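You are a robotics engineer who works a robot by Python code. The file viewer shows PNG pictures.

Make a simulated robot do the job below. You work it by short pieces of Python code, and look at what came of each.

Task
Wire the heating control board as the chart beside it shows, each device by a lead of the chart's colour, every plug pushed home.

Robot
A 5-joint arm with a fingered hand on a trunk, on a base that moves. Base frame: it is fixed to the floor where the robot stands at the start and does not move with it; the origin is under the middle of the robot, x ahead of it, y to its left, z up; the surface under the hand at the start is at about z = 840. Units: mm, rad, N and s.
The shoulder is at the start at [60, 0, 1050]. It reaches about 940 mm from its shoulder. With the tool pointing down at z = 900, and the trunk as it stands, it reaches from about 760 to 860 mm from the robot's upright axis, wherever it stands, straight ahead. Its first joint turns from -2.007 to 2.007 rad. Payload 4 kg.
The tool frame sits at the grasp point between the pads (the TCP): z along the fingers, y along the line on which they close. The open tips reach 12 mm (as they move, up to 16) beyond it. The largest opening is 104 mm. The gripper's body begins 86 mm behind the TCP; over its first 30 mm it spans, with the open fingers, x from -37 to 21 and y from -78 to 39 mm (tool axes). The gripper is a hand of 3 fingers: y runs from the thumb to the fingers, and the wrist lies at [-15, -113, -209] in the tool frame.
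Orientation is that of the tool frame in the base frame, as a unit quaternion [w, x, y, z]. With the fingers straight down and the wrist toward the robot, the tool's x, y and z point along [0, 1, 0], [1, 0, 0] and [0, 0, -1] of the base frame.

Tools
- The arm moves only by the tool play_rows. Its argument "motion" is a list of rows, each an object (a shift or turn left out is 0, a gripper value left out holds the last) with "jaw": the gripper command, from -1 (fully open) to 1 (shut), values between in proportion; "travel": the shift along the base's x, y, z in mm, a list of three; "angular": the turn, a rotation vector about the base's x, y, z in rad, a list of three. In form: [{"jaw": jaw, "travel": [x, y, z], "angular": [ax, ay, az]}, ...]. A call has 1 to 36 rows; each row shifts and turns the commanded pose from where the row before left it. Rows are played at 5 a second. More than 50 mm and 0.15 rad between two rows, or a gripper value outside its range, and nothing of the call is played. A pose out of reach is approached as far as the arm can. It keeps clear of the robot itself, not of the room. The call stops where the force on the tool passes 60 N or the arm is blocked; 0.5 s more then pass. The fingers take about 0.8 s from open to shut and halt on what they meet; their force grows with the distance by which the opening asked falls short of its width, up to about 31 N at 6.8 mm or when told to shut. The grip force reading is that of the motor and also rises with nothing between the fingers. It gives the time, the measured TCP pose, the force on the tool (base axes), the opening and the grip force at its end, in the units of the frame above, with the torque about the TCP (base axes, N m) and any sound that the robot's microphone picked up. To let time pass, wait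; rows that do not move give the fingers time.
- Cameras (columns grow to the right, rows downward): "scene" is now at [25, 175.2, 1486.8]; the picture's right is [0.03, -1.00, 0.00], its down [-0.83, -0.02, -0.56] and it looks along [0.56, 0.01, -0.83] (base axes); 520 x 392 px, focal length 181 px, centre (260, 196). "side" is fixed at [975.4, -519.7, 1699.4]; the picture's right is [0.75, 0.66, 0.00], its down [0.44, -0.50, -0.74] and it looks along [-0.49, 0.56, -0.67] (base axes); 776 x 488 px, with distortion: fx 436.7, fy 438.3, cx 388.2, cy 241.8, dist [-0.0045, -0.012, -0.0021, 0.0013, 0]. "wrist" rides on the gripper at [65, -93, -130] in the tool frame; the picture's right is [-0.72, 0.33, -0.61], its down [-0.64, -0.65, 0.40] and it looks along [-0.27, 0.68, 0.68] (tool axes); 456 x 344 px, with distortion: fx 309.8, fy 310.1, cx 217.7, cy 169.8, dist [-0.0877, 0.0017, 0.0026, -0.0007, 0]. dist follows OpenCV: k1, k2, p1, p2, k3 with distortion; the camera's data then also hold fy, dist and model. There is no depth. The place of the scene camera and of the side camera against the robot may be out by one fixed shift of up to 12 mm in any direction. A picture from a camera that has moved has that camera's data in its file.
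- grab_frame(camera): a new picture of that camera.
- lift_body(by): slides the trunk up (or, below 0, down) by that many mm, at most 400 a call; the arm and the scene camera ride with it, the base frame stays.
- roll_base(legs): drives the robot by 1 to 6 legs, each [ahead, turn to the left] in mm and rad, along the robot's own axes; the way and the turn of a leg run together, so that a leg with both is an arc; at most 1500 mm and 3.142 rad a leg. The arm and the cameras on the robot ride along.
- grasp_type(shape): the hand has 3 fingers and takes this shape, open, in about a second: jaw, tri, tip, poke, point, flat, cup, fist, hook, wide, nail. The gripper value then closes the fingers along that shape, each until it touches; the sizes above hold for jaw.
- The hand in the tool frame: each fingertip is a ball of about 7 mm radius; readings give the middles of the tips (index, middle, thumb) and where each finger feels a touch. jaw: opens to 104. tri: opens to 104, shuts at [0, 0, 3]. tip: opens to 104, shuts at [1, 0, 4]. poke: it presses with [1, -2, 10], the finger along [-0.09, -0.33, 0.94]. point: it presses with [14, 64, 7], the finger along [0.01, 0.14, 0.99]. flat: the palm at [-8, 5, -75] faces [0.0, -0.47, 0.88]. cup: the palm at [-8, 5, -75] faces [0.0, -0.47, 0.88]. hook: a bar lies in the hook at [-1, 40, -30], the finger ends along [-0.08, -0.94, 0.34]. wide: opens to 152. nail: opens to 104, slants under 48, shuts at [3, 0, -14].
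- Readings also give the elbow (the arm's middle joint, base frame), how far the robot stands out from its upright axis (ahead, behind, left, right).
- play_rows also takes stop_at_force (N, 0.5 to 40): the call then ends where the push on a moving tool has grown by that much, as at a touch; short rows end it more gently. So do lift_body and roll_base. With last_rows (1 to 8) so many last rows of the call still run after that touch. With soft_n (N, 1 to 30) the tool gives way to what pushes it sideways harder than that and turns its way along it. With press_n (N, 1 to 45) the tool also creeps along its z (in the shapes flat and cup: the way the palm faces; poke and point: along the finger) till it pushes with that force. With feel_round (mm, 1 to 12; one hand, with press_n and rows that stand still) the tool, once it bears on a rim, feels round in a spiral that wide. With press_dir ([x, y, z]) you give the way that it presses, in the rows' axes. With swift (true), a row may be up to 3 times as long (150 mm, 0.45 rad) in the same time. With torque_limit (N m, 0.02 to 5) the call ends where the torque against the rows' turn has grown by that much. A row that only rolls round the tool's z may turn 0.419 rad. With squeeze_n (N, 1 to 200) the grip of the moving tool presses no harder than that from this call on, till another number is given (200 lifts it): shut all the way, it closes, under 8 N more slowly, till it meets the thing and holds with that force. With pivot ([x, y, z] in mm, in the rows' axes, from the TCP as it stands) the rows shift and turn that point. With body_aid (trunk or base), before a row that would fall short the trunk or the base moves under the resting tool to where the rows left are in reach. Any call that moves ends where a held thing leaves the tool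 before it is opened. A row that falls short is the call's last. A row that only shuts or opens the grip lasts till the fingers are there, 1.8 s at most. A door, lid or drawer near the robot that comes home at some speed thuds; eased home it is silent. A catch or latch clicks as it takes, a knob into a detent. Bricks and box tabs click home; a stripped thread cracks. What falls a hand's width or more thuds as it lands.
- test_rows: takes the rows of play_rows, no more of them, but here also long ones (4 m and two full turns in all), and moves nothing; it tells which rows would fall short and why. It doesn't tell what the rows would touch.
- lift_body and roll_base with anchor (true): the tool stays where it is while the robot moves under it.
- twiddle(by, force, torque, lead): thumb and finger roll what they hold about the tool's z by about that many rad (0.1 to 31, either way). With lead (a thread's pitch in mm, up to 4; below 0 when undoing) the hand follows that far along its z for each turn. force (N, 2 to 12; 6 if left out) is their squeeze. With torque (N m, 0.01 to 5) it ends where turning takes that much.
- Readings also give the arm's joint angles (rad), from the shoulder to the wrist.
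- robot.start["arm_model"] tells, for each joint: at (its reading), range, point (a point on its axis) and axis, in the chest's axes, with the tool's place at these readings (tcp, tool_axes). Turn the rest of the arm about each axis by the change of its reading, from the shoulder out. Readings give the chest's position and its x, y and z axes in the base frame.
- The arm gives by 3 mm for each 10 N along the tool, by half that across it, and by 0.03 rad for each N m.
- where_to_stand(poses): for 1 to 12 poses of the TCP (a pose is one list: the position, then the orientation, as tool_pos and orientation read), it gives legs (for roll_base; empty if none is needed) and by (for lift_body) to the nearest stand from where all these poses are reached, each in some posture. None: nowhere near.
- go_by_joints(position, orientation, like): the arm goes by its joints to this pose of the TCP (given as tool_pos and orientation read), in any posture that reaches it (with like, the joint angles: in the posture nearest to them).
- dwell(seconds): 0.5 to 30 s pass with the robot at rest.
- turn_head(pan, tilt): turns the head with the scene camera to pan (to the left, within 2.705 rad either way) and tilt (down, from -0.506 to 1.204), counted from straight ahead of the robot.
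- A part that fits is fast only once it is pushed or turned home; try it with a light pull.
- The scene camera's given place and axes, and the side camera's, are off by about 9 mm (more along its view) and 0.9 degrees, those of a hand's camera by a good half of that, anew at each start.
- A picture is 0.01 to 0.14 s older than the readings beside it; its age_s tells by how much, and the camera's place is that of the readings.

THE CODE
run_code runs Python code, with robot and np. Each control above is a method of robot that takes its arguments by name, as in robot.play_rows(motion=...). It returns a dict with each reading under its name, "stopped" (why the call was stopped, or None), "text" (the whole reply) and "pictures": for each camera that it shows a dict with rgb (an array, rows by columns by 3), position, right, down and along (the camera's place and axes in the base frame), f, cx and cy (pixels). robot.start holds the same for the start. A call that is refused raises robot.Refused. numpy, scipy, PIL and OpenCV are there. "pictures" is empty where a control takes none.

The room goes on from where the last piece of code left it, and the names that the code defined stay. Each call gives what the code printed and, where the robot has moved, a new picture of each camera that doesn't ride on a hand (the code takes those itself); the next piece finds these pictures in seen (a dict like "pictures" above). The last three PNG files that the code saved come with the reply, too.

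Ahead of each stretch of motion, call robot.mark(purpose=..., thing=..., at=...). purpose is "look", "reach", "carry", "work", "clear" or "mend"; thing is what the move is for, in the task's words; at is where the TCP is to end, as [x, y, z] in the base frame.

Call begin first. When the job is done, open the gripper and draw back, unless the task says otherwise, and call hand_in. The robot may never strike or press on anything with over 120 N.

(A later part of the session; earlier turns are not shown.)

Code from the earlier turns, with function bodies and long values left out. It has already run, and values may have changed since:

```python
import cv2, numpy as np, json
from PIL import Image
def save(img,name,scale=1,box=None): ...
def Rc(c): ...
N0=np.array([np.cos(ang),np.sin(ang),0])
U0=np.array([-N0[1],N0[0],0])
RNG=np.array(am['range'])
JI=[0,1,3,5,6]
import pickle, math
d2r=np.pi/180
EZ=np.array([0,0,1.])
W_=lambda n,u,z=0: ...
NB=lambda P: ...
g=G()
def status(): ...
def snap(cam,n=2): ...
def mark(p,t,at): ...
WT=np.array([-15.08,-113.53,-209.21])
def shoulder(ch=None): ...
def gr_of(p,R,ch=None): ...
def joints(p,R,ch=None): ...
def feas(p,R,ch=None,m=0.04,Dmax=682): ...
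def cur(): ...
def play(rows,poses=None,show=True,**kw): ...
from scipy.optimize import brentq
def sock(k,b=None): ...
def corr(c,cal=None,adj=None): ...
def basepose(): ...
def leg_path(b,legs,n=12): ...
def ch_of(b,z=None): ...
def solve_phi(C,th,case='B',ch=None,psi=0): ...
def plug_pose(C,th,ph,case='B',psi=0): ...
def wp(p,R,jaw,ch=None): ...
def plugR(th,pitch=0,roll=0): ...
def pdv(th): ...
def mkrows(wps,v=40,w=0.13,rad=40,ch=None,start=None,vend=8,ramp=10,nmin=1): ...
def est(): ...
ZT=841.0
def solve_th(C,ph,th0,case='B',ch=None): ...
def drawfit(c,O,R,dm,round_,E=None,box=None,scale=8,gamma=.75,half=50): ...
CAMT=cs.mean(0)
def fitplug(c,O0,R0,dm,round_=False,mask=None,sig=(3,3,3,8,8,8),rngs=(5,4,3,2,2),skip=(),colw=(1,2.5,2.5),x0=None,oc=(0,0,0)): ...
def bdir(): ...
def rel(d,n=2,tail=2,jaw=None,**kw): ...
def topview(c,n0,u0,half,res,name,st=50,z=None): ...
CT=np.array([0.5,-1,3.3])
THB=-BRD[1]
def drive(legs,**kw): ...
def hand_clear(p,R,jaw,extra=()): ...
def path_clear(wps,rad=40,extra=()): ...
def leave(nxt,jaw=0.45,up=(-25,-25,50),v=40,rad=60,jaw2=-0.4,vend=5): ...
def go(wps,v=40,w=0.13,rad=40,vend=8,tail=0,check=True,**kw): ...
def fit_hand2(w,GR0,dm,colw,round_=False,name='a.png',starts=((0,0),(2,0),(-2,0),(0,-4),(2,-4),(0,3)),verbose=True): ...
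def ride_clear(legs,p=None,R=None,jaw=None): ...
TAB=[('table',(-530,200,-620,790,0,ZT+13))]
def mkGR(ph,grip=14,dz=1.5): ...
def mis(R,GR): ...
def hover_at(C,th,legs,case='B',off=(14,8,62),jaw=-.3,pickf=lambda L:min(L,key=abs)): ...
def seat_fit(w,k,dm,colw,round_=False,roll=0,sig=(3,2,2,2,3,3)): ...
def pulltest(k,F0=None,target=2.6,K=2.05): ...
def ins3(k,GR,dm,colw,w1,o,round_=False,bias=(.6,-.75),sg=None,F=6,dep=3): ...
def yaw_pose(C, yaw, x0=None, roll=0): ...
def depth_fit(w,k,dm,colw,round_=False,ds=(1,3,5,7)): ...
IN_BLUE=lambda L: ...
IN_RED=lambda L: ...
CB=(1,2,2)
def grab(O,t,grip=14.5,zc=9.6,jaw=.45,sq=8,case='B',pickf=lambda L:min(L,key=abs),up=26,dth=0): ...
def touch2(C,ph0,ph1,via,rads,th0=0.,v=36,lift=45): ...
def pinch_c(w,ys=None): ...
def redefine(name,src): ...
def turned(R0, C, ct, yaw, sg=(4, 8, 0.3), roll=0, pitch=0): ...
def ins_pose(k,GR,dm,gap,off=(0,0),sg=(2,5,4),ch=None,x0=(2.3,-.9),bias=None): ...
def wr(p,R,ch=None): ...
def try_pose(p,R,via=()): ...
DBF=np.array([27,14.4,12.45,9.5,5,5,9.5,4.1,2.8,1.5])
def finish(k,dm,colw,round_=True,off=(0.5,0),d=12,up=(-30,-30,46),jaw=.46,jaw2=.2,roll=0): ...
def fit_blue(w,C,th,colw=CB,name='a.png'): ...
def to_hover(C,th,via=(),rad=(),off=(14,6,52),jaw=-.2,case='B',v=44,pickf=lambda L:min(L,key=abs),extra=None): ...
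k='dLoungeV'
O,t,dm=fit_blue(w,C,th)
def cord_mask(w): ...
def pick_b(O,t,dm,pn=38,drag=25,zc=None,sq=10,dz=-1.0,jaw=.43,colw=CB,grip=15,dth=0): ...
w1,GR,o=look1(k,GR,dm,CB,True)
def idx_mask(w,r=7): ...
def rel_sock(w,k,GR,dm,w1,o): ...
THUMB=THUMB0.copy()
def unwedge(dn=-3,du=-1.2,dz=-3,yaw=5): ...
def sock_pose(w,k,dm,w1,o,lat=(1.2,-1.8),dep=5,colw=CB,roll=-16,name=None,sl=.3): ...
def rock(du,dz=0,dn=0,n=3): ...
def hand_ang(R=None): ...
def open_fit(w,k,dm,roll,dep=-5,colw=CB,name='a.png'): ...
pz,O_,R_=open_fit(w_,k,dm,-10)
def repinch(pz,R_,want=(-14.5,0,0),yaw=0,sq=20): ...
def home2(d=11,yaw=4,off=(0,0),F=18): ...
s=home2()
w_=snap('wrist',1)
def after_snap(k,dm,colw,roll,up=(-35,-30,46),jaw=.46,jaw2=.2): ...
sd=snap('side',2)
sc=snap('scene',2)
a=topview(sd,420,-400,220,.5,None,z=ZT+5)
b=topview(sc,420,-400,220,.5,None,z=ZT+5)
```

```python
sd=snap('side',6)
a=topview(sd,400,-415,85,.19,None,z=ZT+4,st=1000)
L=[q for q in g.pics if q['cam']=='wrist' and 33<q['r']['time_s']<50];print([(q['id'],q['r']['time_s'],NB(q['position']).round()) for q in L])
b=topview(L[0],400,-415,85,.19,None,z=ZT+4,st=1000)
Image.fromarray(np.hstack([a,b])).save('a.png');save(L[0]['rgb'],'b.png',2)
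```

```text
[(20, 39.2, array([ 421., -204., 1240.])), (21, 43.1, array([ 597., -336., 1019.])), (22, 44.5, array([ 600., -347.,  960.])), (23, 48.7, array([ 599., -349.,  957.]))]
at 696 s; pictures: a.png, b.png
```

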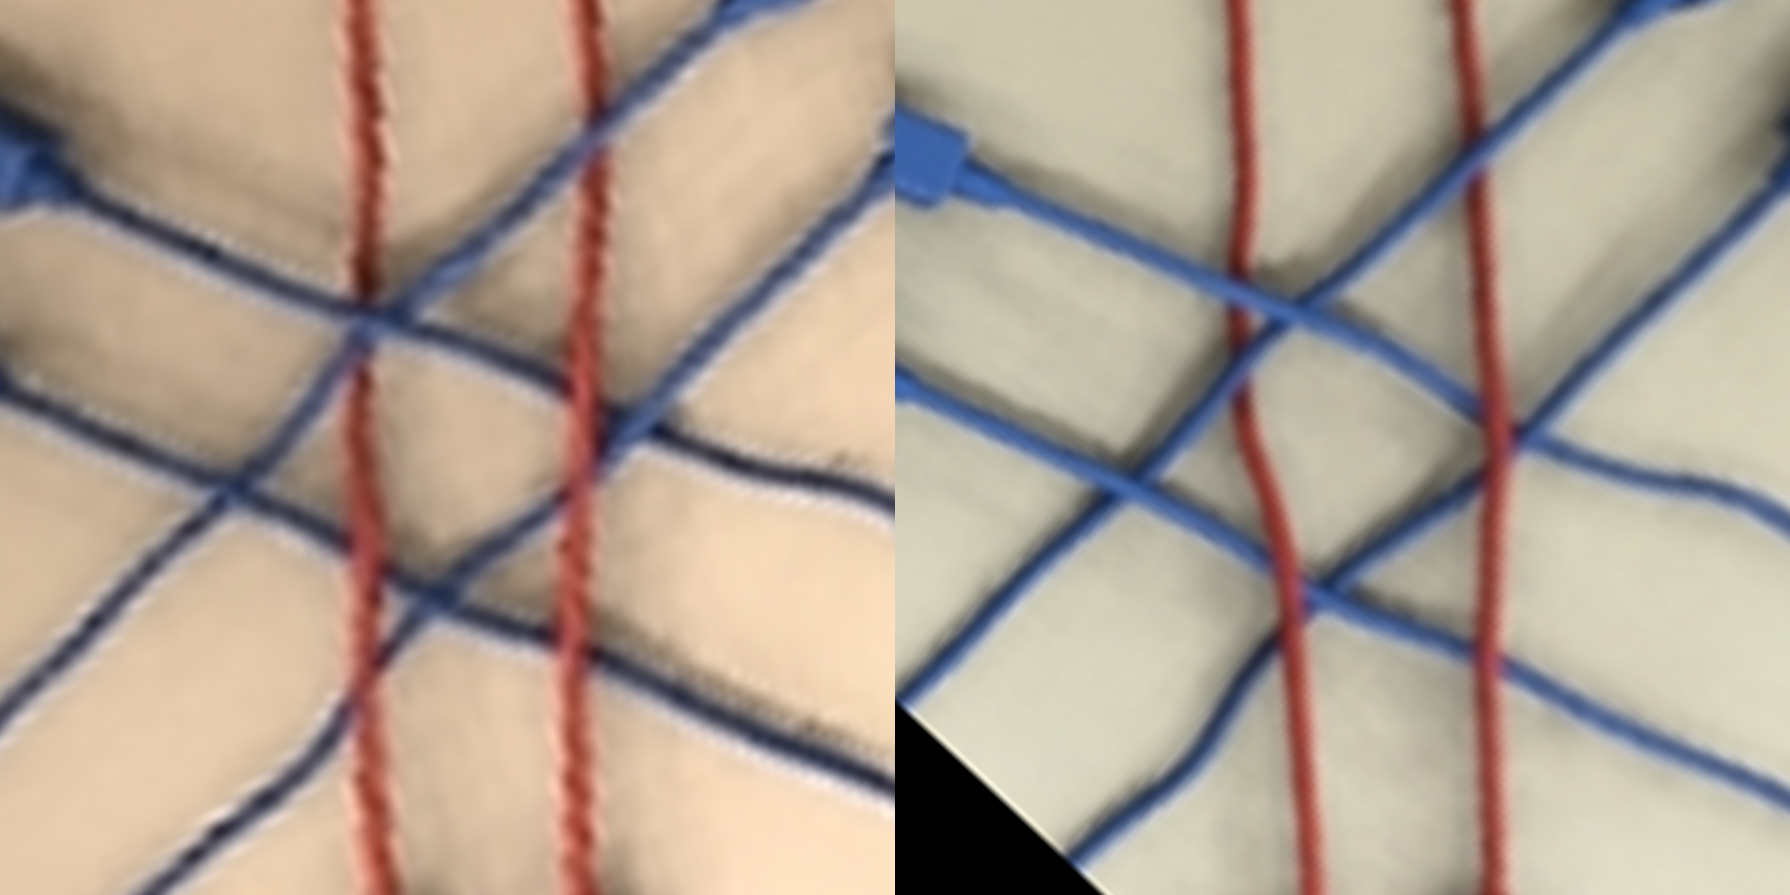

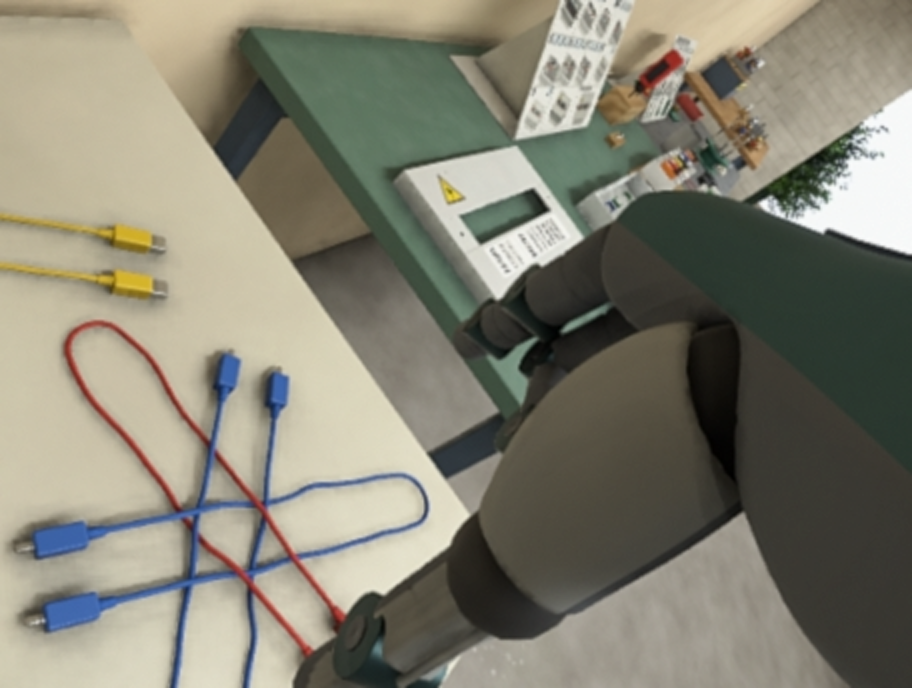

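```python
PLG={'A1':(422,-308,67),'A2':(458,-325,67),'R1':(286,-407,-176),'R2':(288,-442,-178),'B1':(497,-484,-46),'B2':(467,-513,-46),'C2':(645,-92,-90)}
for b in (130,180,230):
    bp=leg_path(basepose(),[[-b,0]],1)[-1];ch=ch_of(bp);print('back',b,NB(shoulder(ch)).round())
    for nm,(n_,u_,t_) in PLG.items():
        C=W_(n_,u_,ZT+9);out=[]
        for case,dt in (('B',0),('B',6),('A',0)):
            for ph in solve_phi(C,(t_+dt)*d2r,case,ch):
                p,R=plug_pose(C,(t_+dt)*d2r,ph,case);q,D=joints(p,R,ch);out.append((case,dt,round(ph/d2r),feas(p,R,ch),wr(p,R,ch),None if q is None else q[3:].round(2).tolist()))
        print('  ',nm,out)
    G_=mkGR(38*d2r,14,0)
    print('  ',[(kk,round(mis(ins_pose(kk,G_,DBF,-9,sg=(600,2,2),ch=ch)[1],G_)[0]),round(joints(*ins_pose(kk,G_,DBF,-9,sg=(600,2,2),ch=ch),ch)[1])) for kk in ('hOutC','hOutD','hPump','dHallV','dBathV','dPump')])
```

```text
back 130 [  99. -156. 1294.]
   A1 [('B', 0, 0, False, 469, [0.95, -3.14]), ('B', 6, 5, False, 469, [0.95, 3.0]), ('A', 0, -3, True, 244, [-0.97, -0.09])]
   A2 [('B', 0, 0, False, 509, [1.06, -3.14]), ('B', 6, 5, False, 508, [1.06, 2.99]), ('A', 0, -3, True, 284, [-0.85, -0.09])]
   R1 [('B', 0, -22, True, 168, [-1.33, 0.59]), ('B', 6, -17, True, 179, [-1.25, 0.46]), ('A', 0, 39, True, 490, [1.23, -2.21])]
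   R2 [('B', 0, -21, True, 200, [-1.22, 0.57]), ('B', 6, -16, True, 210, [-1.14, 0.45]), ('A', 0, 36, True, 514, [1.27, -2.26])]
   B1 []
   B2 []
   C2 [('B', 0, -4, True, 434, [-0.44, 0.1]), ('B', 6, 1, True, 437, [-0.43, -0.02]), ('A', 0, 7, False, 666, None)]
   [('hOutC', -26, 608), ('hOutD', -29, 589), ('hPump', -31, 572), ('dHallV', -26, 584), ('dBathV', -35, 526), ('dPump', -40, 509)]
back 180 [  57. -130. 1294.]
   A1 [('B', 0, 1, False, 518, [1.09, 3.12]), ('B', 6, 6, False, 519, [1.09, 2.97]), ('A', 0, -4, True, 294, [-0.82, -0.1])]
   A2 [('B', 0, 1, False, 558, [1.21, 3.12]), ('B', 6, 6, False, 558, [1.22, 2.97]), ('A', 0, -3, True, 334, [-0.71, -0.1])]
   R1 [('B', 0, -26, True, 207, [-1.23, 0.67]), ('B', 6, -20, True, 220, [-1.14, 0.54]), ('A', 0, 43, True, 545, [1.45, -2.15])]
   R2 [('B', 0, -25, True, 238, [-1.13, 0.66]), ('B', 6, -19, True, 250, [-1.04, 0.53]), ('A', 0, 40, True, 568, [1.5, -2.19])]
   B1 []
   B2 []
   C2 [('B', 0, -2, True, 476, [-0.32, 0.04]), ('B', 6, 3, True, 477, [-0.32, -0.08]), ('A', 0, 4, False, 704, None)]
   [('hOutC', -29, 636), ('hOutD', -31, 618), ('hPump', -34, 603), ('dHallV', -29, 613), ('dBathV', -37, 562), ('dPump', -41, 548)]
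back 230 [  14. -104. 1294.]
   A1 [('B', 0, 1, False, 568, [1.24, 3.1]), ('B', 6, 7, True, 569, [1.25, 2.95]), ('A', 0, -4, True, 344, [-0.68, -0.11])]
   A2 [('B', 0, 1, False, 608, [1.39, 3.1]), ('B', 6, 6, True, 608, [1.4, 2.95]), ('A', 0, -4, True, 384, [-0.57, -0.11])]
   R1 [('B', 0, -29, True, 248, [-1.14, 0.74]), ('B', 6, -23, True, 262, [-1.03, 0.61]), ('A', 0, 46, True, 599, [1.71, -2.1])]
   R2 [('B', 0, -28, True, 278, [-1.04, 0.73]), ('B', 6, -22, True, 291, [-0.94, 0.59]), ('A', 0, 43, False, 622, [1.83, -2.14])]
   B1 []
   B2 []
   C2 [('B', 0, 0, True, 518, [-0.21, -0.01]), ('B', 6, 4, True, 519, [-0.21, -0.13]), ('A', 0, 2, False, 744, None)]
   [('hOutC', -31, 665), ('hOutD', -33, 650), ('hPump', -36, 636), ('dHallV', -31, 644), ('dBathV', -39, 599), ('dPump', -43, 588)]
at 696 s; pictures: none, as the robot has not moved
```

```python
g.thing='blue lead';C=W_(458,-325,ZT+9);th=58*d2r;legs=[[-200,0]];print(ride_clear(legs))
mark('reach',g.thing,C);drive(legs)
e=hover_at(C,th,[[0,0]],off=(14,6,52),jaw=-.2);print(e[1:],NB(e[0]))
p,R=cur();gm,q7,_=gr_of(p,R)
wps=[(W_(500,60,1080),gm*.55+e[1]*.45,q7*.5+e[2]*.5,-.2),(e[0]+W_(0,30,70),)+e[1:],e]
rows,poses=mkrows(wps,46,.148,[120,40,10],start=est());print(len(rows),[feas(*q,m=.01) for q in poses],path_clear(wps,[120,40,10],TAB));print(robot.test_rows(motion=rows)['text'][:200])
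```

```text
((40.7, 'dev', array([  0., -27.,   3.])), array([ 513.,  330., 1095.]))
t 698.5 stop: None | tcp nuz [ 515.2  329.4 1093. ] F nuz [ 0.3 -0.5 -0.2] w 41.9 gf 0.1 | base [  -9.8  -92.  1293.8] -31.3 q [-1.353  0.726  1.641  0.105 -1.229]
phi -7 joints (array([-0.144,  1.375,  1.134,  1.287, -2.945]), 625.4592437849328) wrist r 580.0
(3.7967042787917236, -2.9454421793605388, -0.2) [ 473.349 -309.871  903.187]
18 [True, True, True, True, True, True, True, True, True, True, True, True, True, True, True, True, True, True] (38.2, 'table', array([  0., -37.,   3.]))
every row is in reach
fingertips at the last pose, as now bent (base frame): [[531.0, -85.0, 900.0], [564.0, -74.0, 950.0], [586.0, -91.0, 902.0]]
at 698 s; pictures: scene, side
```

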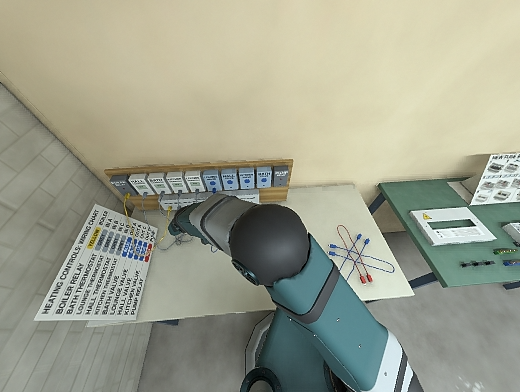

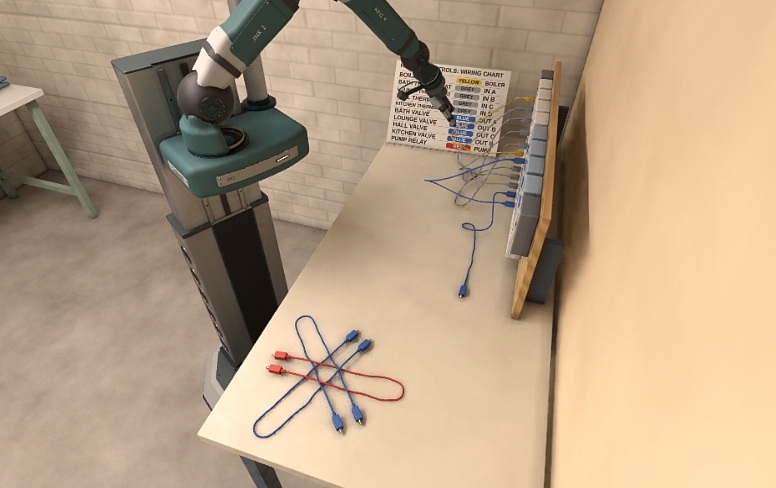

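```python
go(wps,v=46,w=.148,rad=[120,40,10],vend=6)
w=snap('wrist',2);save(w['rgb'],'b.png',2);O,t,dm=fit_blue(w,C,67*d2r)
for dt in (-7,-8,-9,-10):
    C_=O-15*pdv(t);C_[2]=ZT+9;ph=solve_phi(C_,t+dt*d2r)[0];p,R=plug_pose(C_,t+dt*d2r,ph);print(dt,round(ph/d2r,1),feas(p,R),joints(p,R)[0].round(2))
```

```text
t 702.7 stop: None | tcp nuz [ 472.4 -307.3  905.1] F nuz [ 0.2  0.5 -0.3] w 60.5 gf 0.0 | base [ -10.2  -91.9 1293.8] -31.3 q [-0.185  1.26   1.192  1.344 -2.943]
   >> joints allow a turn about the tool's z of: [0.0, 0.0]
   err nuz [-0.9  2.5  1.9] rot [ 0.03 -0.12 -0.19]
flat front [ 464.  -313.9  847.4] th 63.7 [-1.  -0.4  0.2 -1.5  0.3 -3.3] rms 0.26 n 88
side front [ 464.3 -314.4  848.5] th 63.6 [-1.2 -0.9  0.2 -4.5  0.1 -3.4] rms 0.46 n 86
-7 -7.7 True [-0.14  1.38  1.12  1.3  -2.92]
-8 -8.6 True [-0.14  1.39  1.11  1.3  -2.9 ]
-9 -9.4 True [-0.14  1.39  1.11  1.31 -2.87]
-10 -10.3 True [-0.15  1.4   1.1   1.32 -2.85]
at 703 s; pictures: scene, side, b.png, a.png
```

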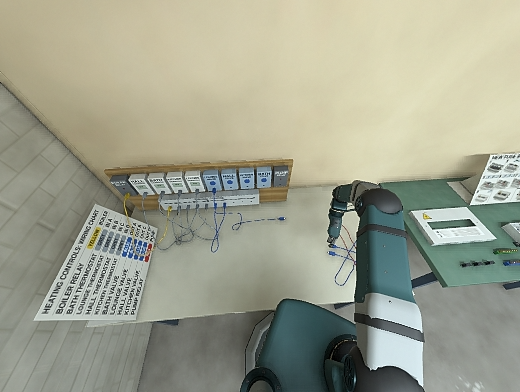

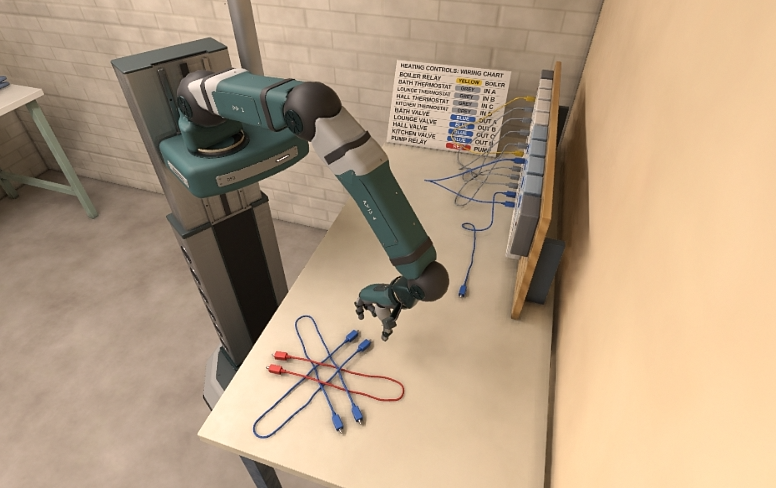

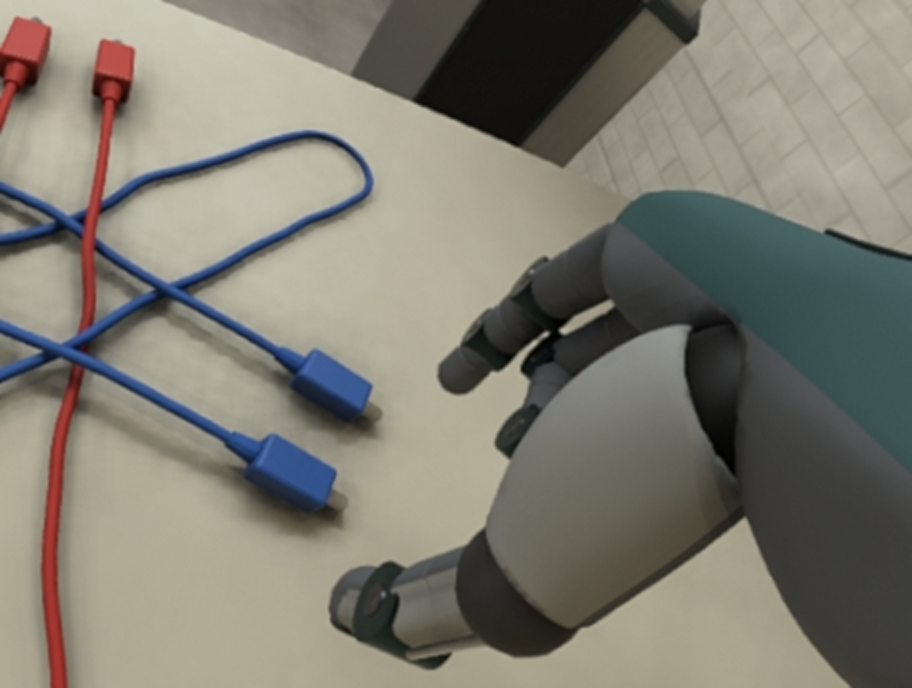

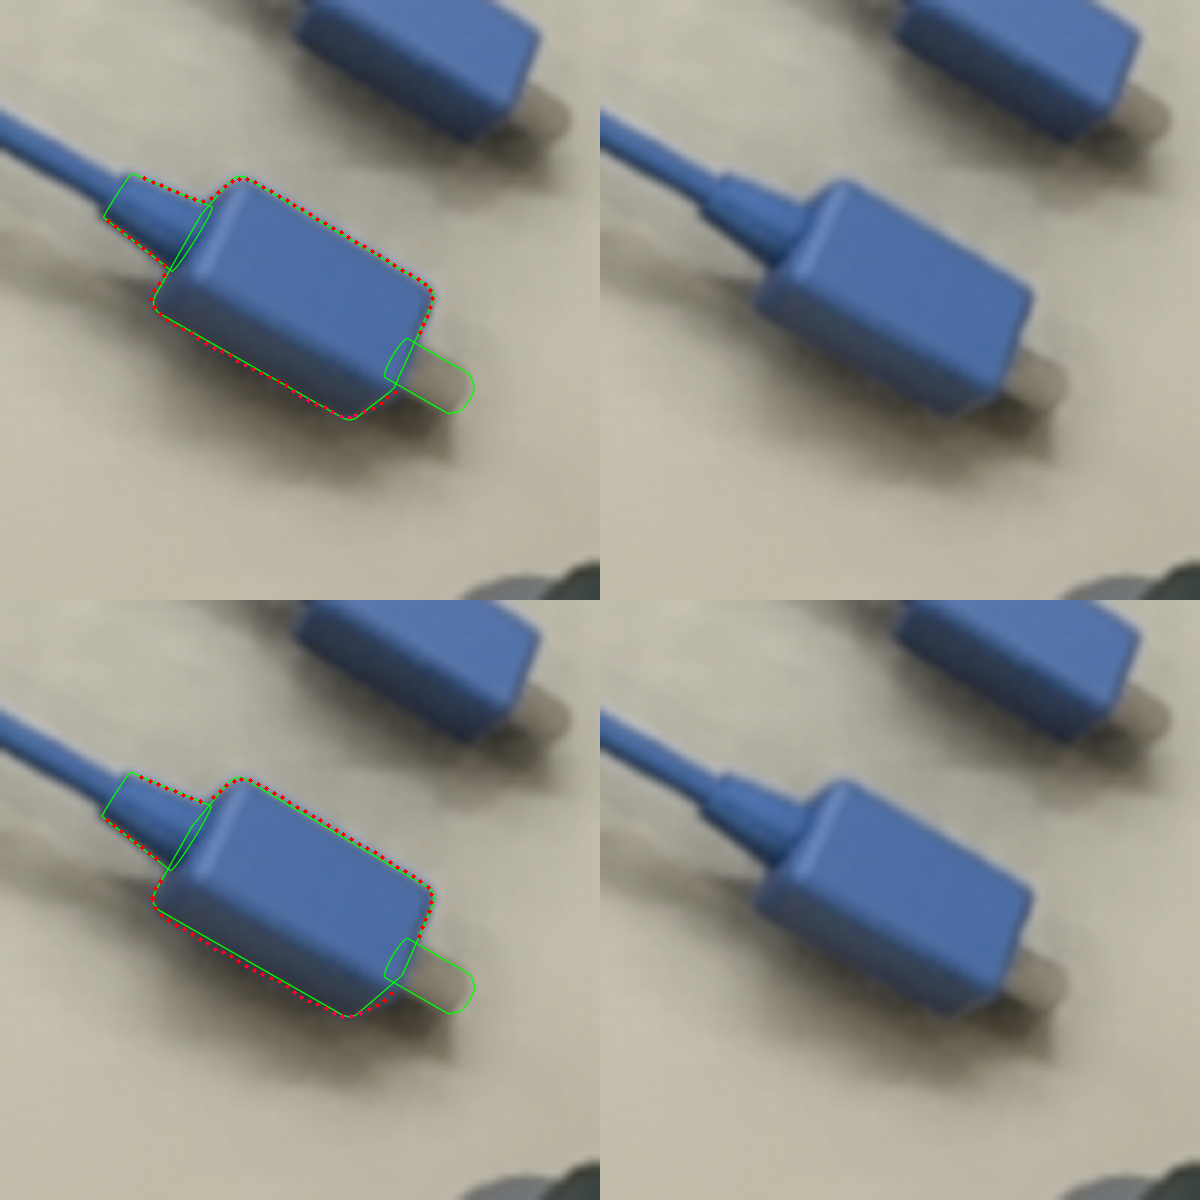

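```python
import inspect
print(status() if callable(status) else status)
```

```text
t 702.7 stop: None | tcp nuz [ 472.4 -307.3  905.1] F nuz [ 0.2  0.5 -0.3] w 60.5 gf 0.0 | base [ -10.2  -91.9 1293.8] -31.3 q [-0.185  1.26   1.192  1.344 -2.943]
   >> joints allow a turn about the tool's z of: [0.0, 0.0]
None
at 703 s; pictures: none, as the robot has not moved
```

```python
print(NB(O),t/d2r,dm)
```

```text
    Cc=pinch_c(w,ys);pz=GR0[1].T@(Cc-GR0[0]);out=[]
    for dg,dp in starts:
        grip=-pz[0]+dg;R0=Rphi(geo(GR0)+dp*d2r);O0=Cc+R0@np.array([grip,0,-pz[2]])
        O,R,inf=fitplug(c,O0,R0,dm,round_,THUMB,sig=(3,.6,3,6,8,4),skip=(2,),colw=colw,oc=(-grip,0,0),rngs=(4,3,2,2))
        r=eres(c,O,R,dm,round_,inf['E']);wt=np.array([e[6] for e in inf['E']]);sc_=(np.exp(-.5*(r/np.maximum(wt,.05)/.45)**2)*wt).sum()/(len(wt)+3)
        out.append((sc_,O,R,inf))
[ 463.989 -313.935  847.406] 63.702905518320144 [27.   14.4  12.45  9.5   5.    5.    9.5   4.1   2.8   1.5 ]
at 703 s; pictures: none, as the robot has not moved
```

```python
sc=snap('scene',3);sd=snap('side',3);w=snap('wrist',2)
from PIL import Image
Image.fromarray(sc['rgb']).resize((1300,980),Image.LANCZOS).save('a.png')
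Image.fromarray(sd['rgb']).resize((1552,976),Image.LANCZOS).save('b.png')
Image.fromarray(w['rgb']).resize((912,688),Image.LANCZOS).save('c.png')
```

```text
at 703 s; pictures: a.png, b.png, c.png
```

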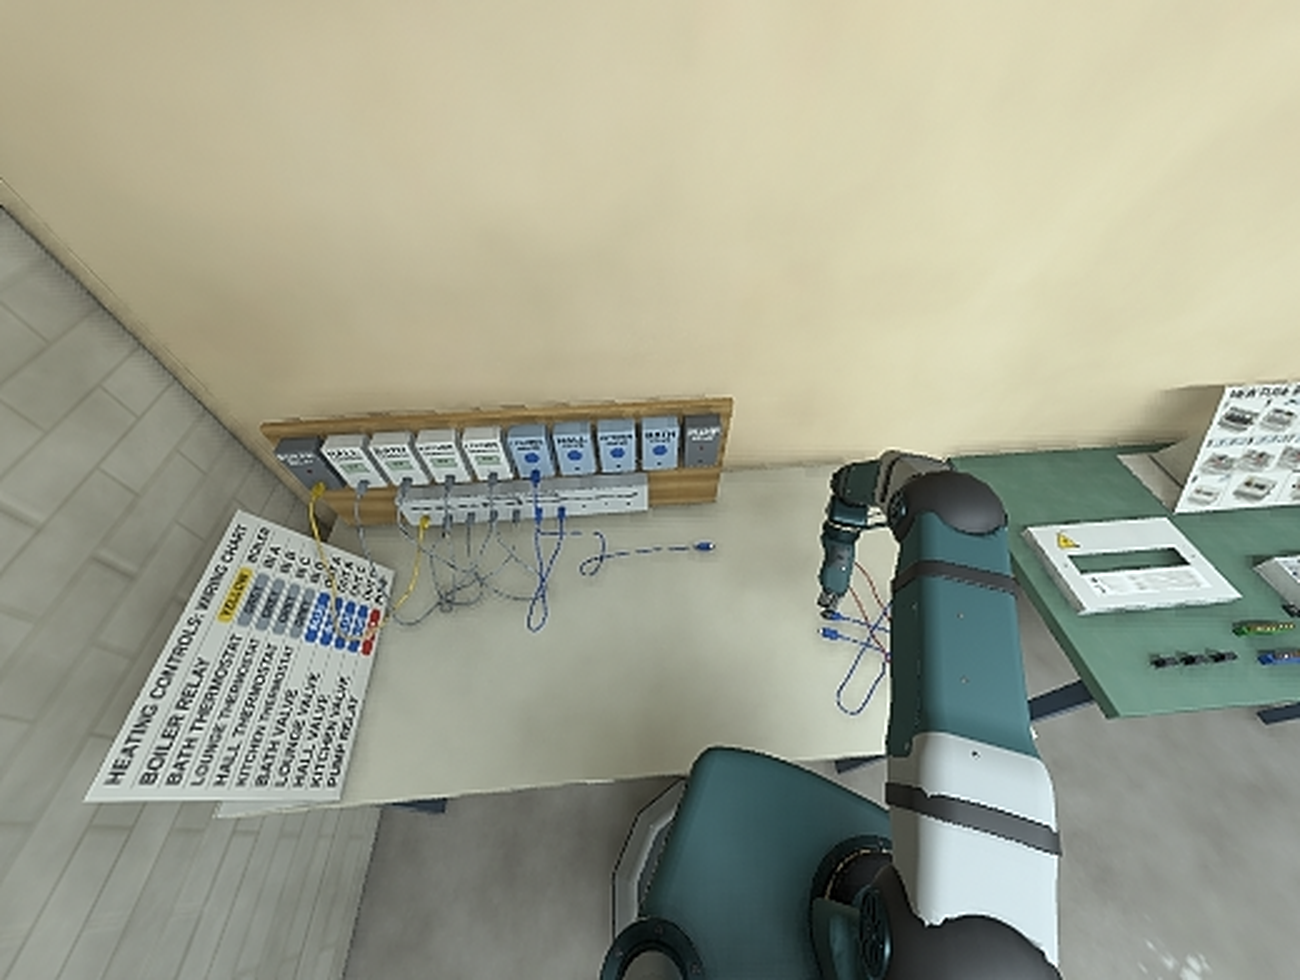

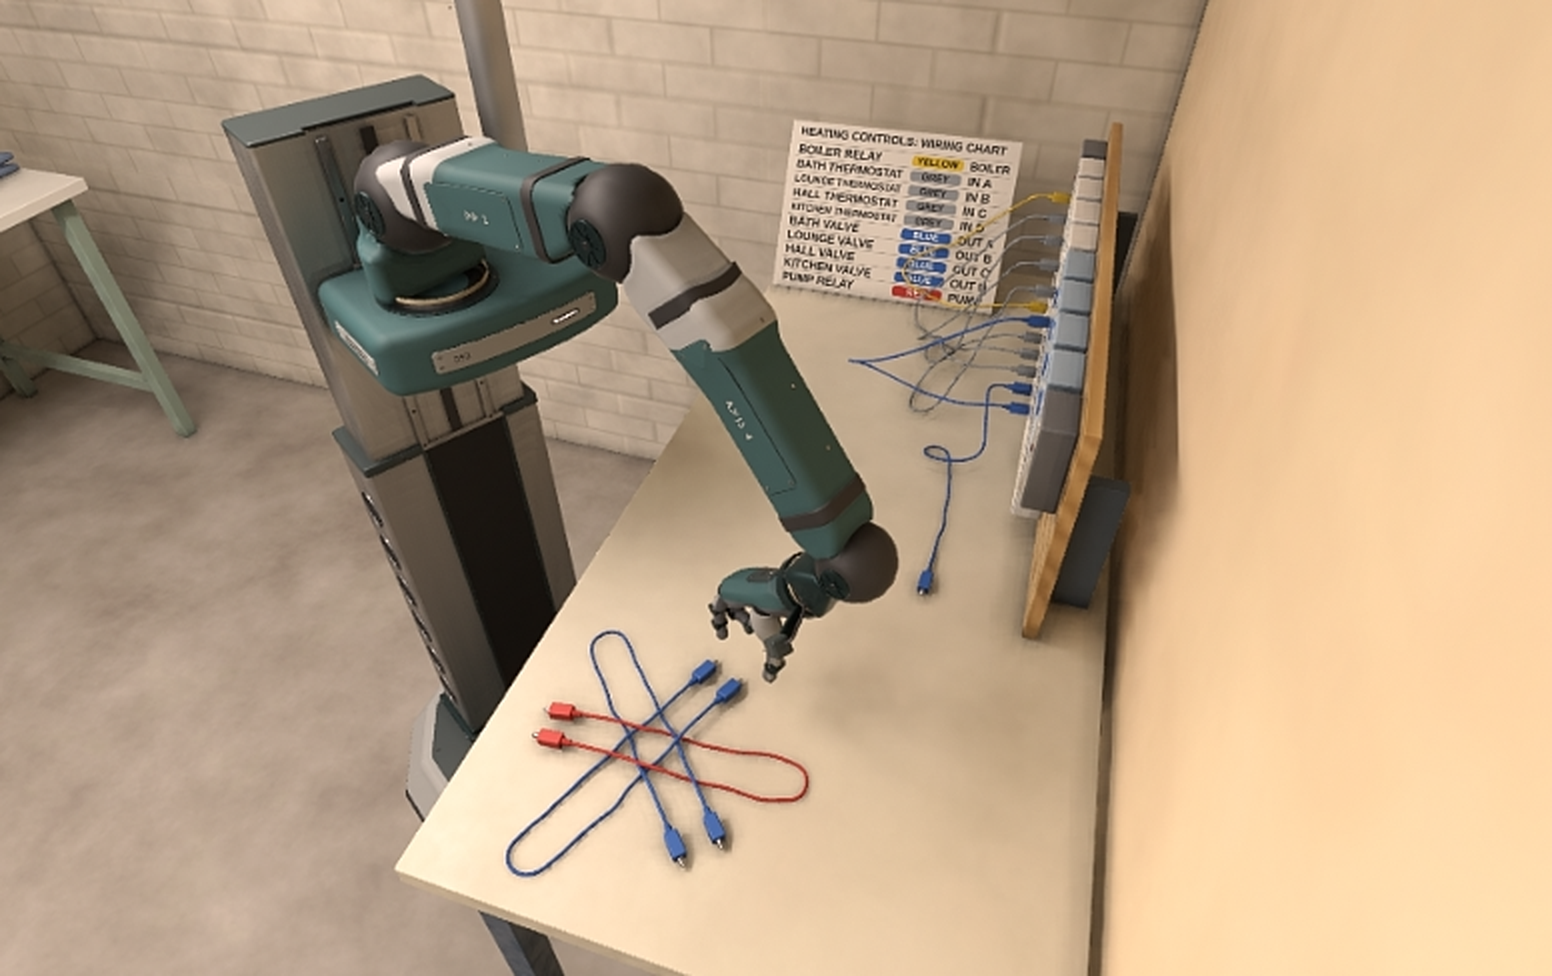

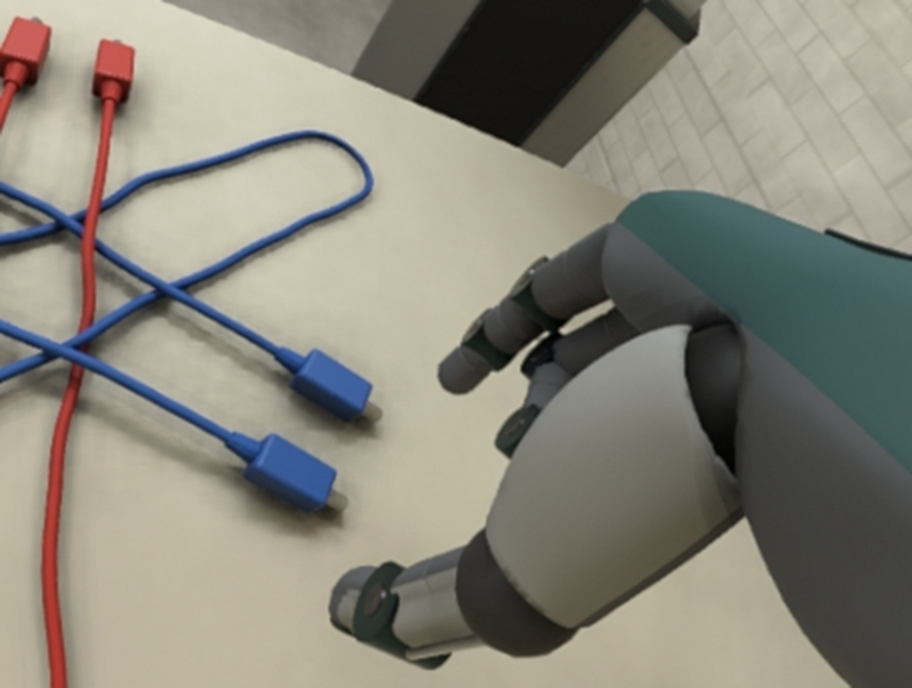

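```python
dth=-6.5*d2r
C=O-15*pdv(t);C[2]=ZT+8.9
phs=solve_phi(C,t+dth,'B');print(np.array(phs)/d2r)
ph=min(phs,key=abs);p,R=plug_pose(C,t+dth,ph,'B');print(joints(p,R),feas(p,R),gr_of(p,R))
print(hand_clear(p,R,.43,[('A1',(422-738-20,422-738+8,-308-30,-308+5,841,854))]))
Ct=W_(545,10,0)+EZ*(ZT+8.9)
for phd in (15,20,25,30,35,40):
    for th0 in (1.2,):
        try:
            th=solve_th(Ct,phd*d2r,th0);pp,RR=plug_pose(Ct,th,phd*d2r);print(phd,round(th/d2r),np.round(gr_of(pp,RR),2),feas(pp,RR),joints(pp,RR)[0].round(2),int(np.linalg.norm((pp+RR@WT-shoulder())[:2])))
        except Exception as e: print(phd,e)
```

```text
[-7.255]
(array([-0.14 ,  1.379,  1.125,  1.293, -2.933]), 626.8311547946713) True (3.797925828611809, -2.9331195147763856, 2.5447525930851777e-17)
(1.0, 'A1', array([ 2., 29., -5.]))
15 f(a) and f(b) must have different signs
20 f(a) and f(b) must have different signs
25 f(a) and f(b) must have different signs
30 f(a) and f(b) must have different signs
35 f(a) and f(b) must have different signs
40 f(a) and f(b) must have different signs
at 703 s; pictures: none, as the robot has not moved
```

```python
def all_th(C,ph,case='B',ch=None):
    f=lambda th:gr_of(*plug_pose(C,th,ph,case),ch)[2];ths=np.linspace(-np.pi,np.pi,73);v=[f(x) for x in ths];out=[]
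    for i in range(72):
        if v[i]*v[i+1]<0:
            x=brentq(f,ths[i],ths[i+1])
            if abs(f(x))<1e-4: out.append(x)
    return out
for nu in ((545,10),(520,-130)):
  Ct=W_(nu[0],nu[1],0)+EZ*(ZT+8.9)
  for phd in (-7,0,10,20,25,30,35,40):
    for th in all_th(Ct,phd*d2r):
        pp,RR=plug_pose(Ct,th,phd*d2r)
        if feas(pp,RR): print(nu,phd,round(th/d2r),np.round(gr_of(pp,RR),2),feas(pp,RR),joints(pp,RR)[0].round(2),int(np.linalg.norm((pp+RR@WT-shoulder())[:2])))
print(RNG, JI)
```

```text
(545, 10) -7 -87 [2.49 0.2  0.  ] True [-0.76  1.13  1.89 -0.53  0.2 ] 403
(545, 10) -7 98 [ 3.8  -2.94 -0.  ] True [-0.85  1.58  0.67  1.55 -2.94] 638
(545, 10) 0 -77 [ 2.5 -0.   0. ] True [-0.77  1.12  1.88 -0.5  -0.  ] 408
(545, 10) 10 -63 [ 2.48 -0.29  0.  ] True [-0.8   1.12  1.89 -0.53 -0.29] 406
(545, 10) 10 118 [ 3.81  2.86 -0.  ] True [-0.81  1.56  0.71  1.54  2.86] 635
(545, 10) 20 -50 [ 2.42 -0.54 -0.  ] True [-0.82  1.13  1.91 -0.62 -0.54] 394
(545, 10) 25 -45 [ 2.38 -0.66 -0.  ] True [-0.83  1.14  1.93 -0.69 -0.66] 385
(545, 10) 30 -40 [ 2.33 -0.76  0.  ] True [-0.83  1.16  1.95 -0.77 -0.76] 375
(545, 10) 35 -36 [ 2.28 -0.86  0.  ] True [-0.84  1.18  1.96 -0.86 -0.86] 365
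(545, 10) 40 -32 [ 2.23 -0.95  0.  ] True [-0.85  1.21  1.97 -0.95 -0.95] 354
(520, -130) -7 -103 [ 2.49  0.2  -0.  ] True [-0.48  1.1   2.03 -0.65  0.2 ] 360
(520, -130) -7 83 [ 3.8  -2.94 -0.  ] True [-0.58  1.42  1.03  1.35 -2.94] 596
(520, -130) 0 -93 [ 2.5  0.  -0. ] True [-0.5   1.1   2.02 -0.62  0.  ] 366
(520, -130) 10 -78 [ 2.48 -0.29  0.  ] True [-0.52  1.1   2.02 -0.64 -0.29] 364
(520, -130) 10 103 [3.81 2.86 0.  ] True [-0.54  1.4   1.06  1.35  2.86] 593
(520, -130) 20 -66 [ 2.42 -0.54  0.  ] True [-0.55  1.11  2.04 -0.74 -0.54] 352
(520, -130) 20 113 [3.86 2.6  0.  ] True [-0.52  1.46  0.95  1.45  2.6 ] 605
(520, -130) 25 -60 [ 2.38 -0.66 -0.  ] True [-0.56  1.13  2.06 -0.81 -0.66] 343
(520, -130) 25 117 [3.9  2.48 0.  ] True [-0.51  1.51  0.87  1.53  2.48] 614
(520, -130) 30 -55 [ 2.33 -0.76  0.  ] True [-0.56  1.15  2.07 -0.89 -0.76] 333
(520, -130) 30 121 [ 3.95  2.38 -0.  ] True [-0.5   1.57  0.75  1.63  2.38] 623
(520, -130) 35 -51 [ 2.28 -0.86  0.  ] True [-0.57  1.18  2.08 -0.98 -0.86] 322
(520, -130) 40 -48 [ 2.23 -0.95 -0.  ] True [-0.58  1.21  2.09 -1.07 -0.95] 311
[[-1.955  1.955]
 [-0.314  2.705]
 [ 0.     0.   ]
 [ 0.035  2.566]
 [ 0.     0.   ]
 [-2.007  2.007]
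 [-3.002  3.002]] [0, 1, 3, 5, 6]
at 703 s; pictures: none, as the robot has not moved
```

```python
C,ph=grab(O,t,grip=15,zc=8.9,jaw=.43,sq=10,dth=dth)
w=snap('wrist',1);GR=fit_hand2(w,mkGR(ph,15,2.5),dm,CB,True,name='c.png',starts=((0,0),(0,3),(0,-4),(2,0),(-2,0)))
save(w['rgb'],'b.png',2);print(g.r['fingertips'],g.r.get('touch'))
```

```text
pick phi -7.255498406862517
t 704.8 stop: None | tcp nuz [ 457.8 -326.6  853.9] F nuz [-0.5  0.2 -0.3] w 27.5 gf 0.1 | base [ -10.1  -92.  1293.8] -31.3 q [-0.136  1.381  1.119  1.3   -2.941]
   >> joints allow a turn about the tool's z of: [0.0, 0.0]
   err nuz [ 0.8 -0.6  0.8] rot [ 0.28 -0.03  0.05]
t 706.3 stop: None | tcp nuz [ 457.7 -326.2  854. ] F nuz [ 0.6 -0.3 -0.2] w 10.0 gf 10.1 | base [ -10.2  -92.  1293.8] -31.3 q [-0.136  1.379  1.121  1.299 -2.939]
   >> mean force: [0.11, -0.1, -0.12] | touch: [[-0.9, 7.1, 3.3], -, [1.2, -8.1, 2.5]] | joints allow a turn about the tool's z of: [0.0, 0.0]
pinch in plug [-14.8  -0.1   1.7] phi -2.7 yaw 6.3 roll -3.1 rms 0.22 n 63 scores [np.float64(0.85), np.float64(0.84), np.float64(0.84), np.float64(0.84), np.float64(0.83)] tips [[-23.9, 1.8, 3.9], [-24.0, 1.7, 3.8], [-23.9, 1.5, 3.5]]
[[0.4, 10.6, 4.0], [-9.2, -3.8, -52.8], [0.3, -12.4, 3.6]] [[-0.9, 7.1, 3.3], None, [1.2, -8.1, 2.5]]
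at 706 s; pictures: scene, side, c.png, b.png
```

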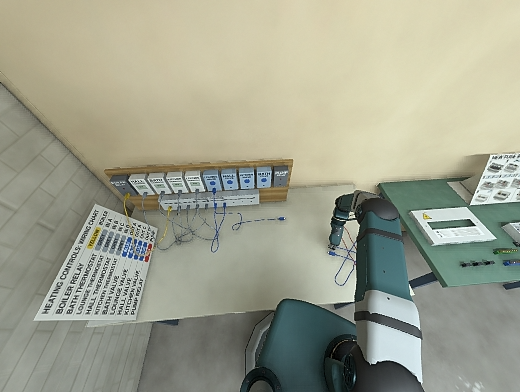

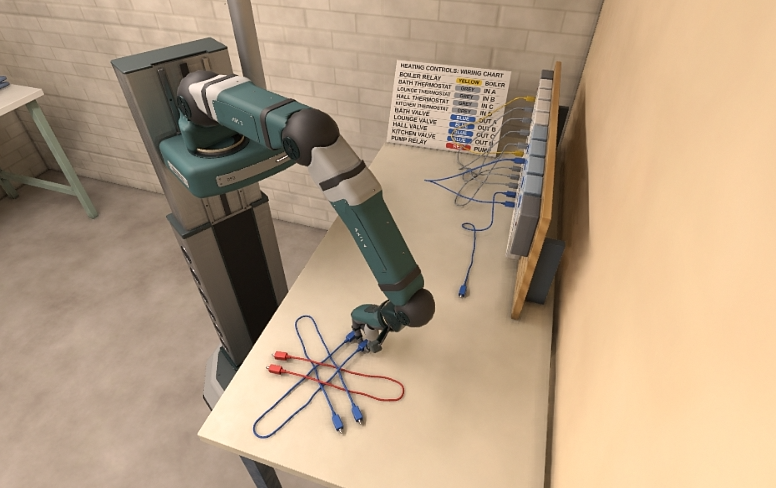

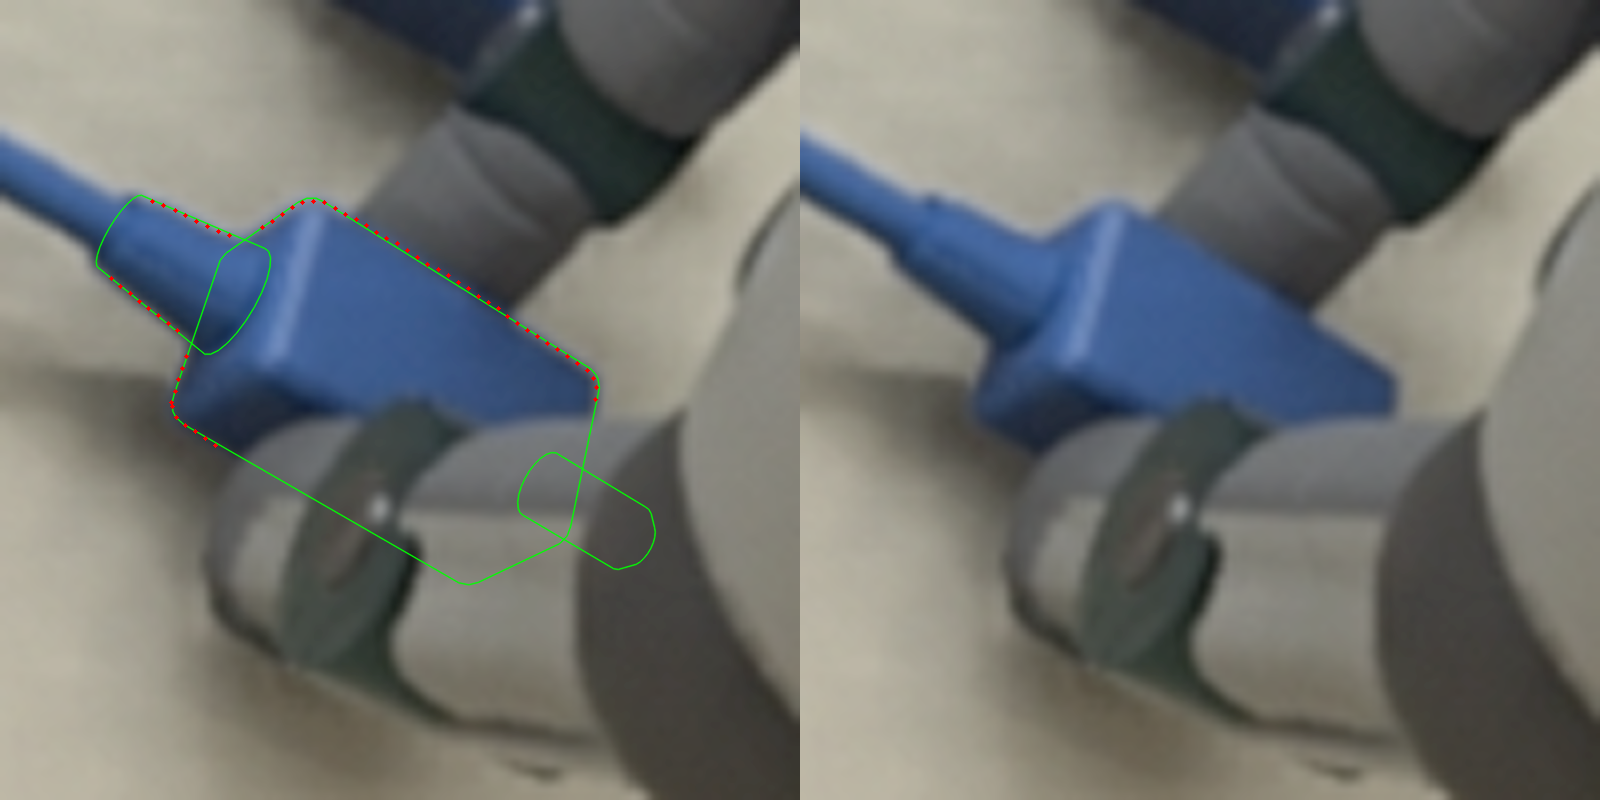

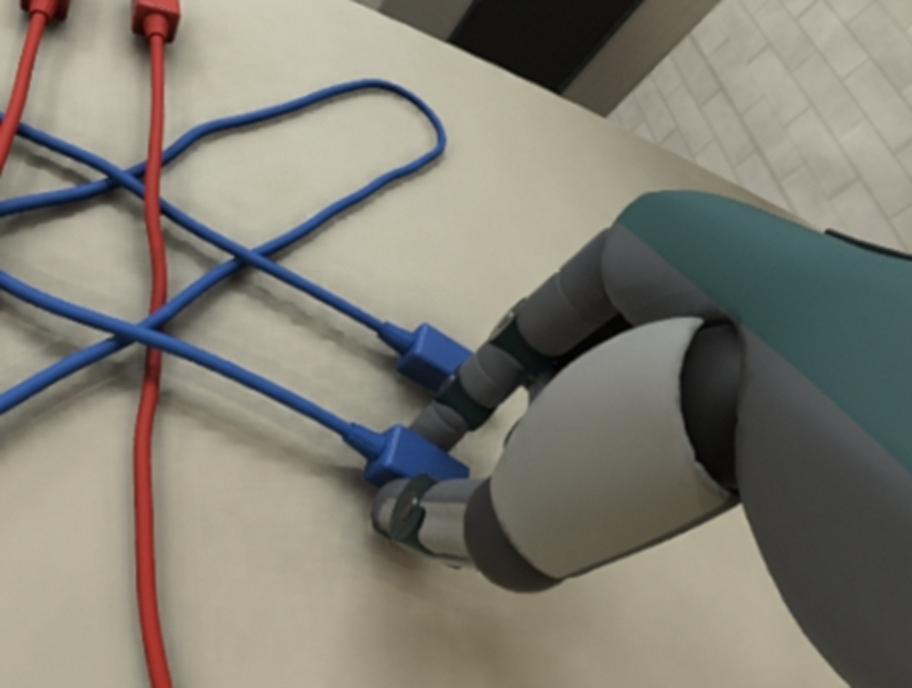

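```python
Ct=W_(540,20,0)+EZ*(ZT+7.9);th1=[x for x in all_th(Ct,20*d2r) if x<0][0];p1,R1=plug_pose(Ct,th1,20*d2r);e1=wp(p1,R1,1)
p,R=cur();gm,q7,_=gr_of(p,R)
wps=[(p+W_(4,8,30),gm,q7,1),(W_(505,-170,890),3.45,-2.4,1),(W_(548,30,890),e1[1]+.1,e1[2]-.15,1),(p1+EZ*14,)+e1[1:]]
rad=[20,80,25,5]
rows,poses=mkrows(wps,22,.14,rad,vend=6,start=est());print(len(rows))
for pp,RR in poses:
    a=RR@GR[1][:,0];print(NB(pp).round(),'th %.0f pitch %.0f'%(math.atan2(a@U0,a@N0)/d2r,math.asin(a[2])/d2r),feas(pp,RR),joints(pp,RR)[0].round(2),hand_clear(pp,RR,1,TAB)[:2])
```

```text
23
[ 460. -321.  872.] th 64 pitch -4 True [-0.15  1.33  1.16  1.3  -2.93] (6.7, 'table')
[ 465. -307.  884.] th 64 pitch -6 True [-0.19  1.28  1.23  1.27 -2.9 ] (19.3, 'table')
[ 471. -287.  885.] th 63 pitch -8 True [-0.24  1.24  1.3   1.19 -2.82] (19.4, 'table')
[ 477. -267.  886.] th 62 pitch -9 True [-0.29  1.21  1.36  1.11 -2.75] (19.6, 'table')
[ 483. -246.  887.] th 61 pitch -11 True [-0.34  1.18  1.41  1.04 -2.68] (19.7, 'table')
[ 489. -226.  888.] th 59 pitch -12 True [-0.39  1.16  1.45  0.97 -2.6 ] (19.9, 'table')
[ 495. -206.  889.] th 58 pitch -12 True [-0.44  1.13  1.49  0.91 -2.53] (20.1, 'table')
[ 500. -185.  889.] th 55 pitch -12 True [-0.49  1.11  1.53  0.84 -2.44] (20.1, 'table')
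[ 506. -165.  890.] th 51 pitch -12 True [-0.53  1.09  1.57  0.75 -2.33] (19.8, 'table')
[ 510. -145.  890.] th 45 pitch -10 True [-0.58  1.07  1.62  0.65 -2.19] (19.2, 'table')
[ 514. -128.  890.] th 38 pitch -7 True [-0.62  1.05  1.66  0.55 -2.04] (18.6, 'table')
[ 518. -111.  890.] th 31 pitch -3 True [-0.65  1.03  1.7   0.44 -1.9 ] (17.6, 'table')
[521. -95. 890.] th 25 pitch 1 True [-0.68  1.02  1.73  0.35 -1.76] (17.0, 'table')
[525. -78. 890.] th 19 pitch 5 True [-0.71  1.01  1.76  0.25 -1.62] (17.0, 'table')
[528. -62. 890.] th 12 pitch 9 True [-0.74  1.    1.79  0.15 -1.48] (17.5, 'table')
[532. -46. 890.] th 6 pitch 14 True [-0.76  1.    1.82  0.06 -1.34] (18.4, 'table')
[535. -30. 890.] th -1 pitch 17 True [-0.79  0.99  1.84 -0.03 -1.21] (19.3, 'table')
[538. -15. 890.] th -8 pitch 20 True [-0.81  1.    1.86 -0.13 -1.08] (20.1, 'table')
[542.   1. 890.] th -16 pitch 22 True [-0.83  1.    1.88 -0.22 -0.94] (21.1, 'table')
[545.  16. 890.] th -24 pitch 23 True [-0.85  1.01  1.89 -0.31 -0.81] (22.1, 'table')
[547.  27. 887.] th -31 pitch 24 True [-0.86  1.02  1.91 -0.42 -0.69] (20.4, 'table')
[543.  24. 874.] th -38 pitch 23 True [-0.85  1.06  1.93 -0.54 -0.59] (8.6, 'table')
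[540.  21. 866.] th -42 pitch 23 True [-0.84  1.09  1.94 -0.62 -0.54] (1.1, 'table')
at 706 s; pictures: none, as the robot has not moved
```

```python
mark('carry',g.thing,p1)
go(wps,v=22,w=.14,rad=rad,vend=6)
w=snap('wrist',1);GR=fit_hand2(w,GR,dm,CB,True,name='c.png',starts=((0,0),(0,6),(0,-6),(0,12),(0,20)))
sd=snap('side',2);Image.fromarray(sd['rgb'][150:460,200:560]).resize((1440,1240),Image.LANCZOS).save('b.png')
```

```text
t 711.4 stop: None | tcp nuz [540.8  20.  864.9] F nuz [ 0.1 -0.1  0.5] w 10.0 gf 9.5 | base [ -10.1  -91.8 1293.9] -31.3 q [-0.833  1.093  1.944 -0.618 -0.548]
   >> touch: [[-0.2, 7.5, 4.3], -, [0.1, -8.2, 2.8]] | joints allow a turn about the tool's z of: [0.0, 0.0]
   err nuz [ 0.4 -1.1 -1.3] rot [-0.19  0.09 -0.11]
pinch in plug [-15.1   0.1   1.8] phi -5.5 yaw 7.3 roll -2.5 rms 0.12 n 65 scores [np.float64(0.92), np.float64(0.92), np.float64(0.92), np.float64(0.91), np.float64(0.2)] tips [[-24.2, 2.5, 3.2], [-24.2, 2.3, 3.0], [-24.2, 2.1, 2.7]]
at 712 s; pictures: scene, side, c.png, b.png
```

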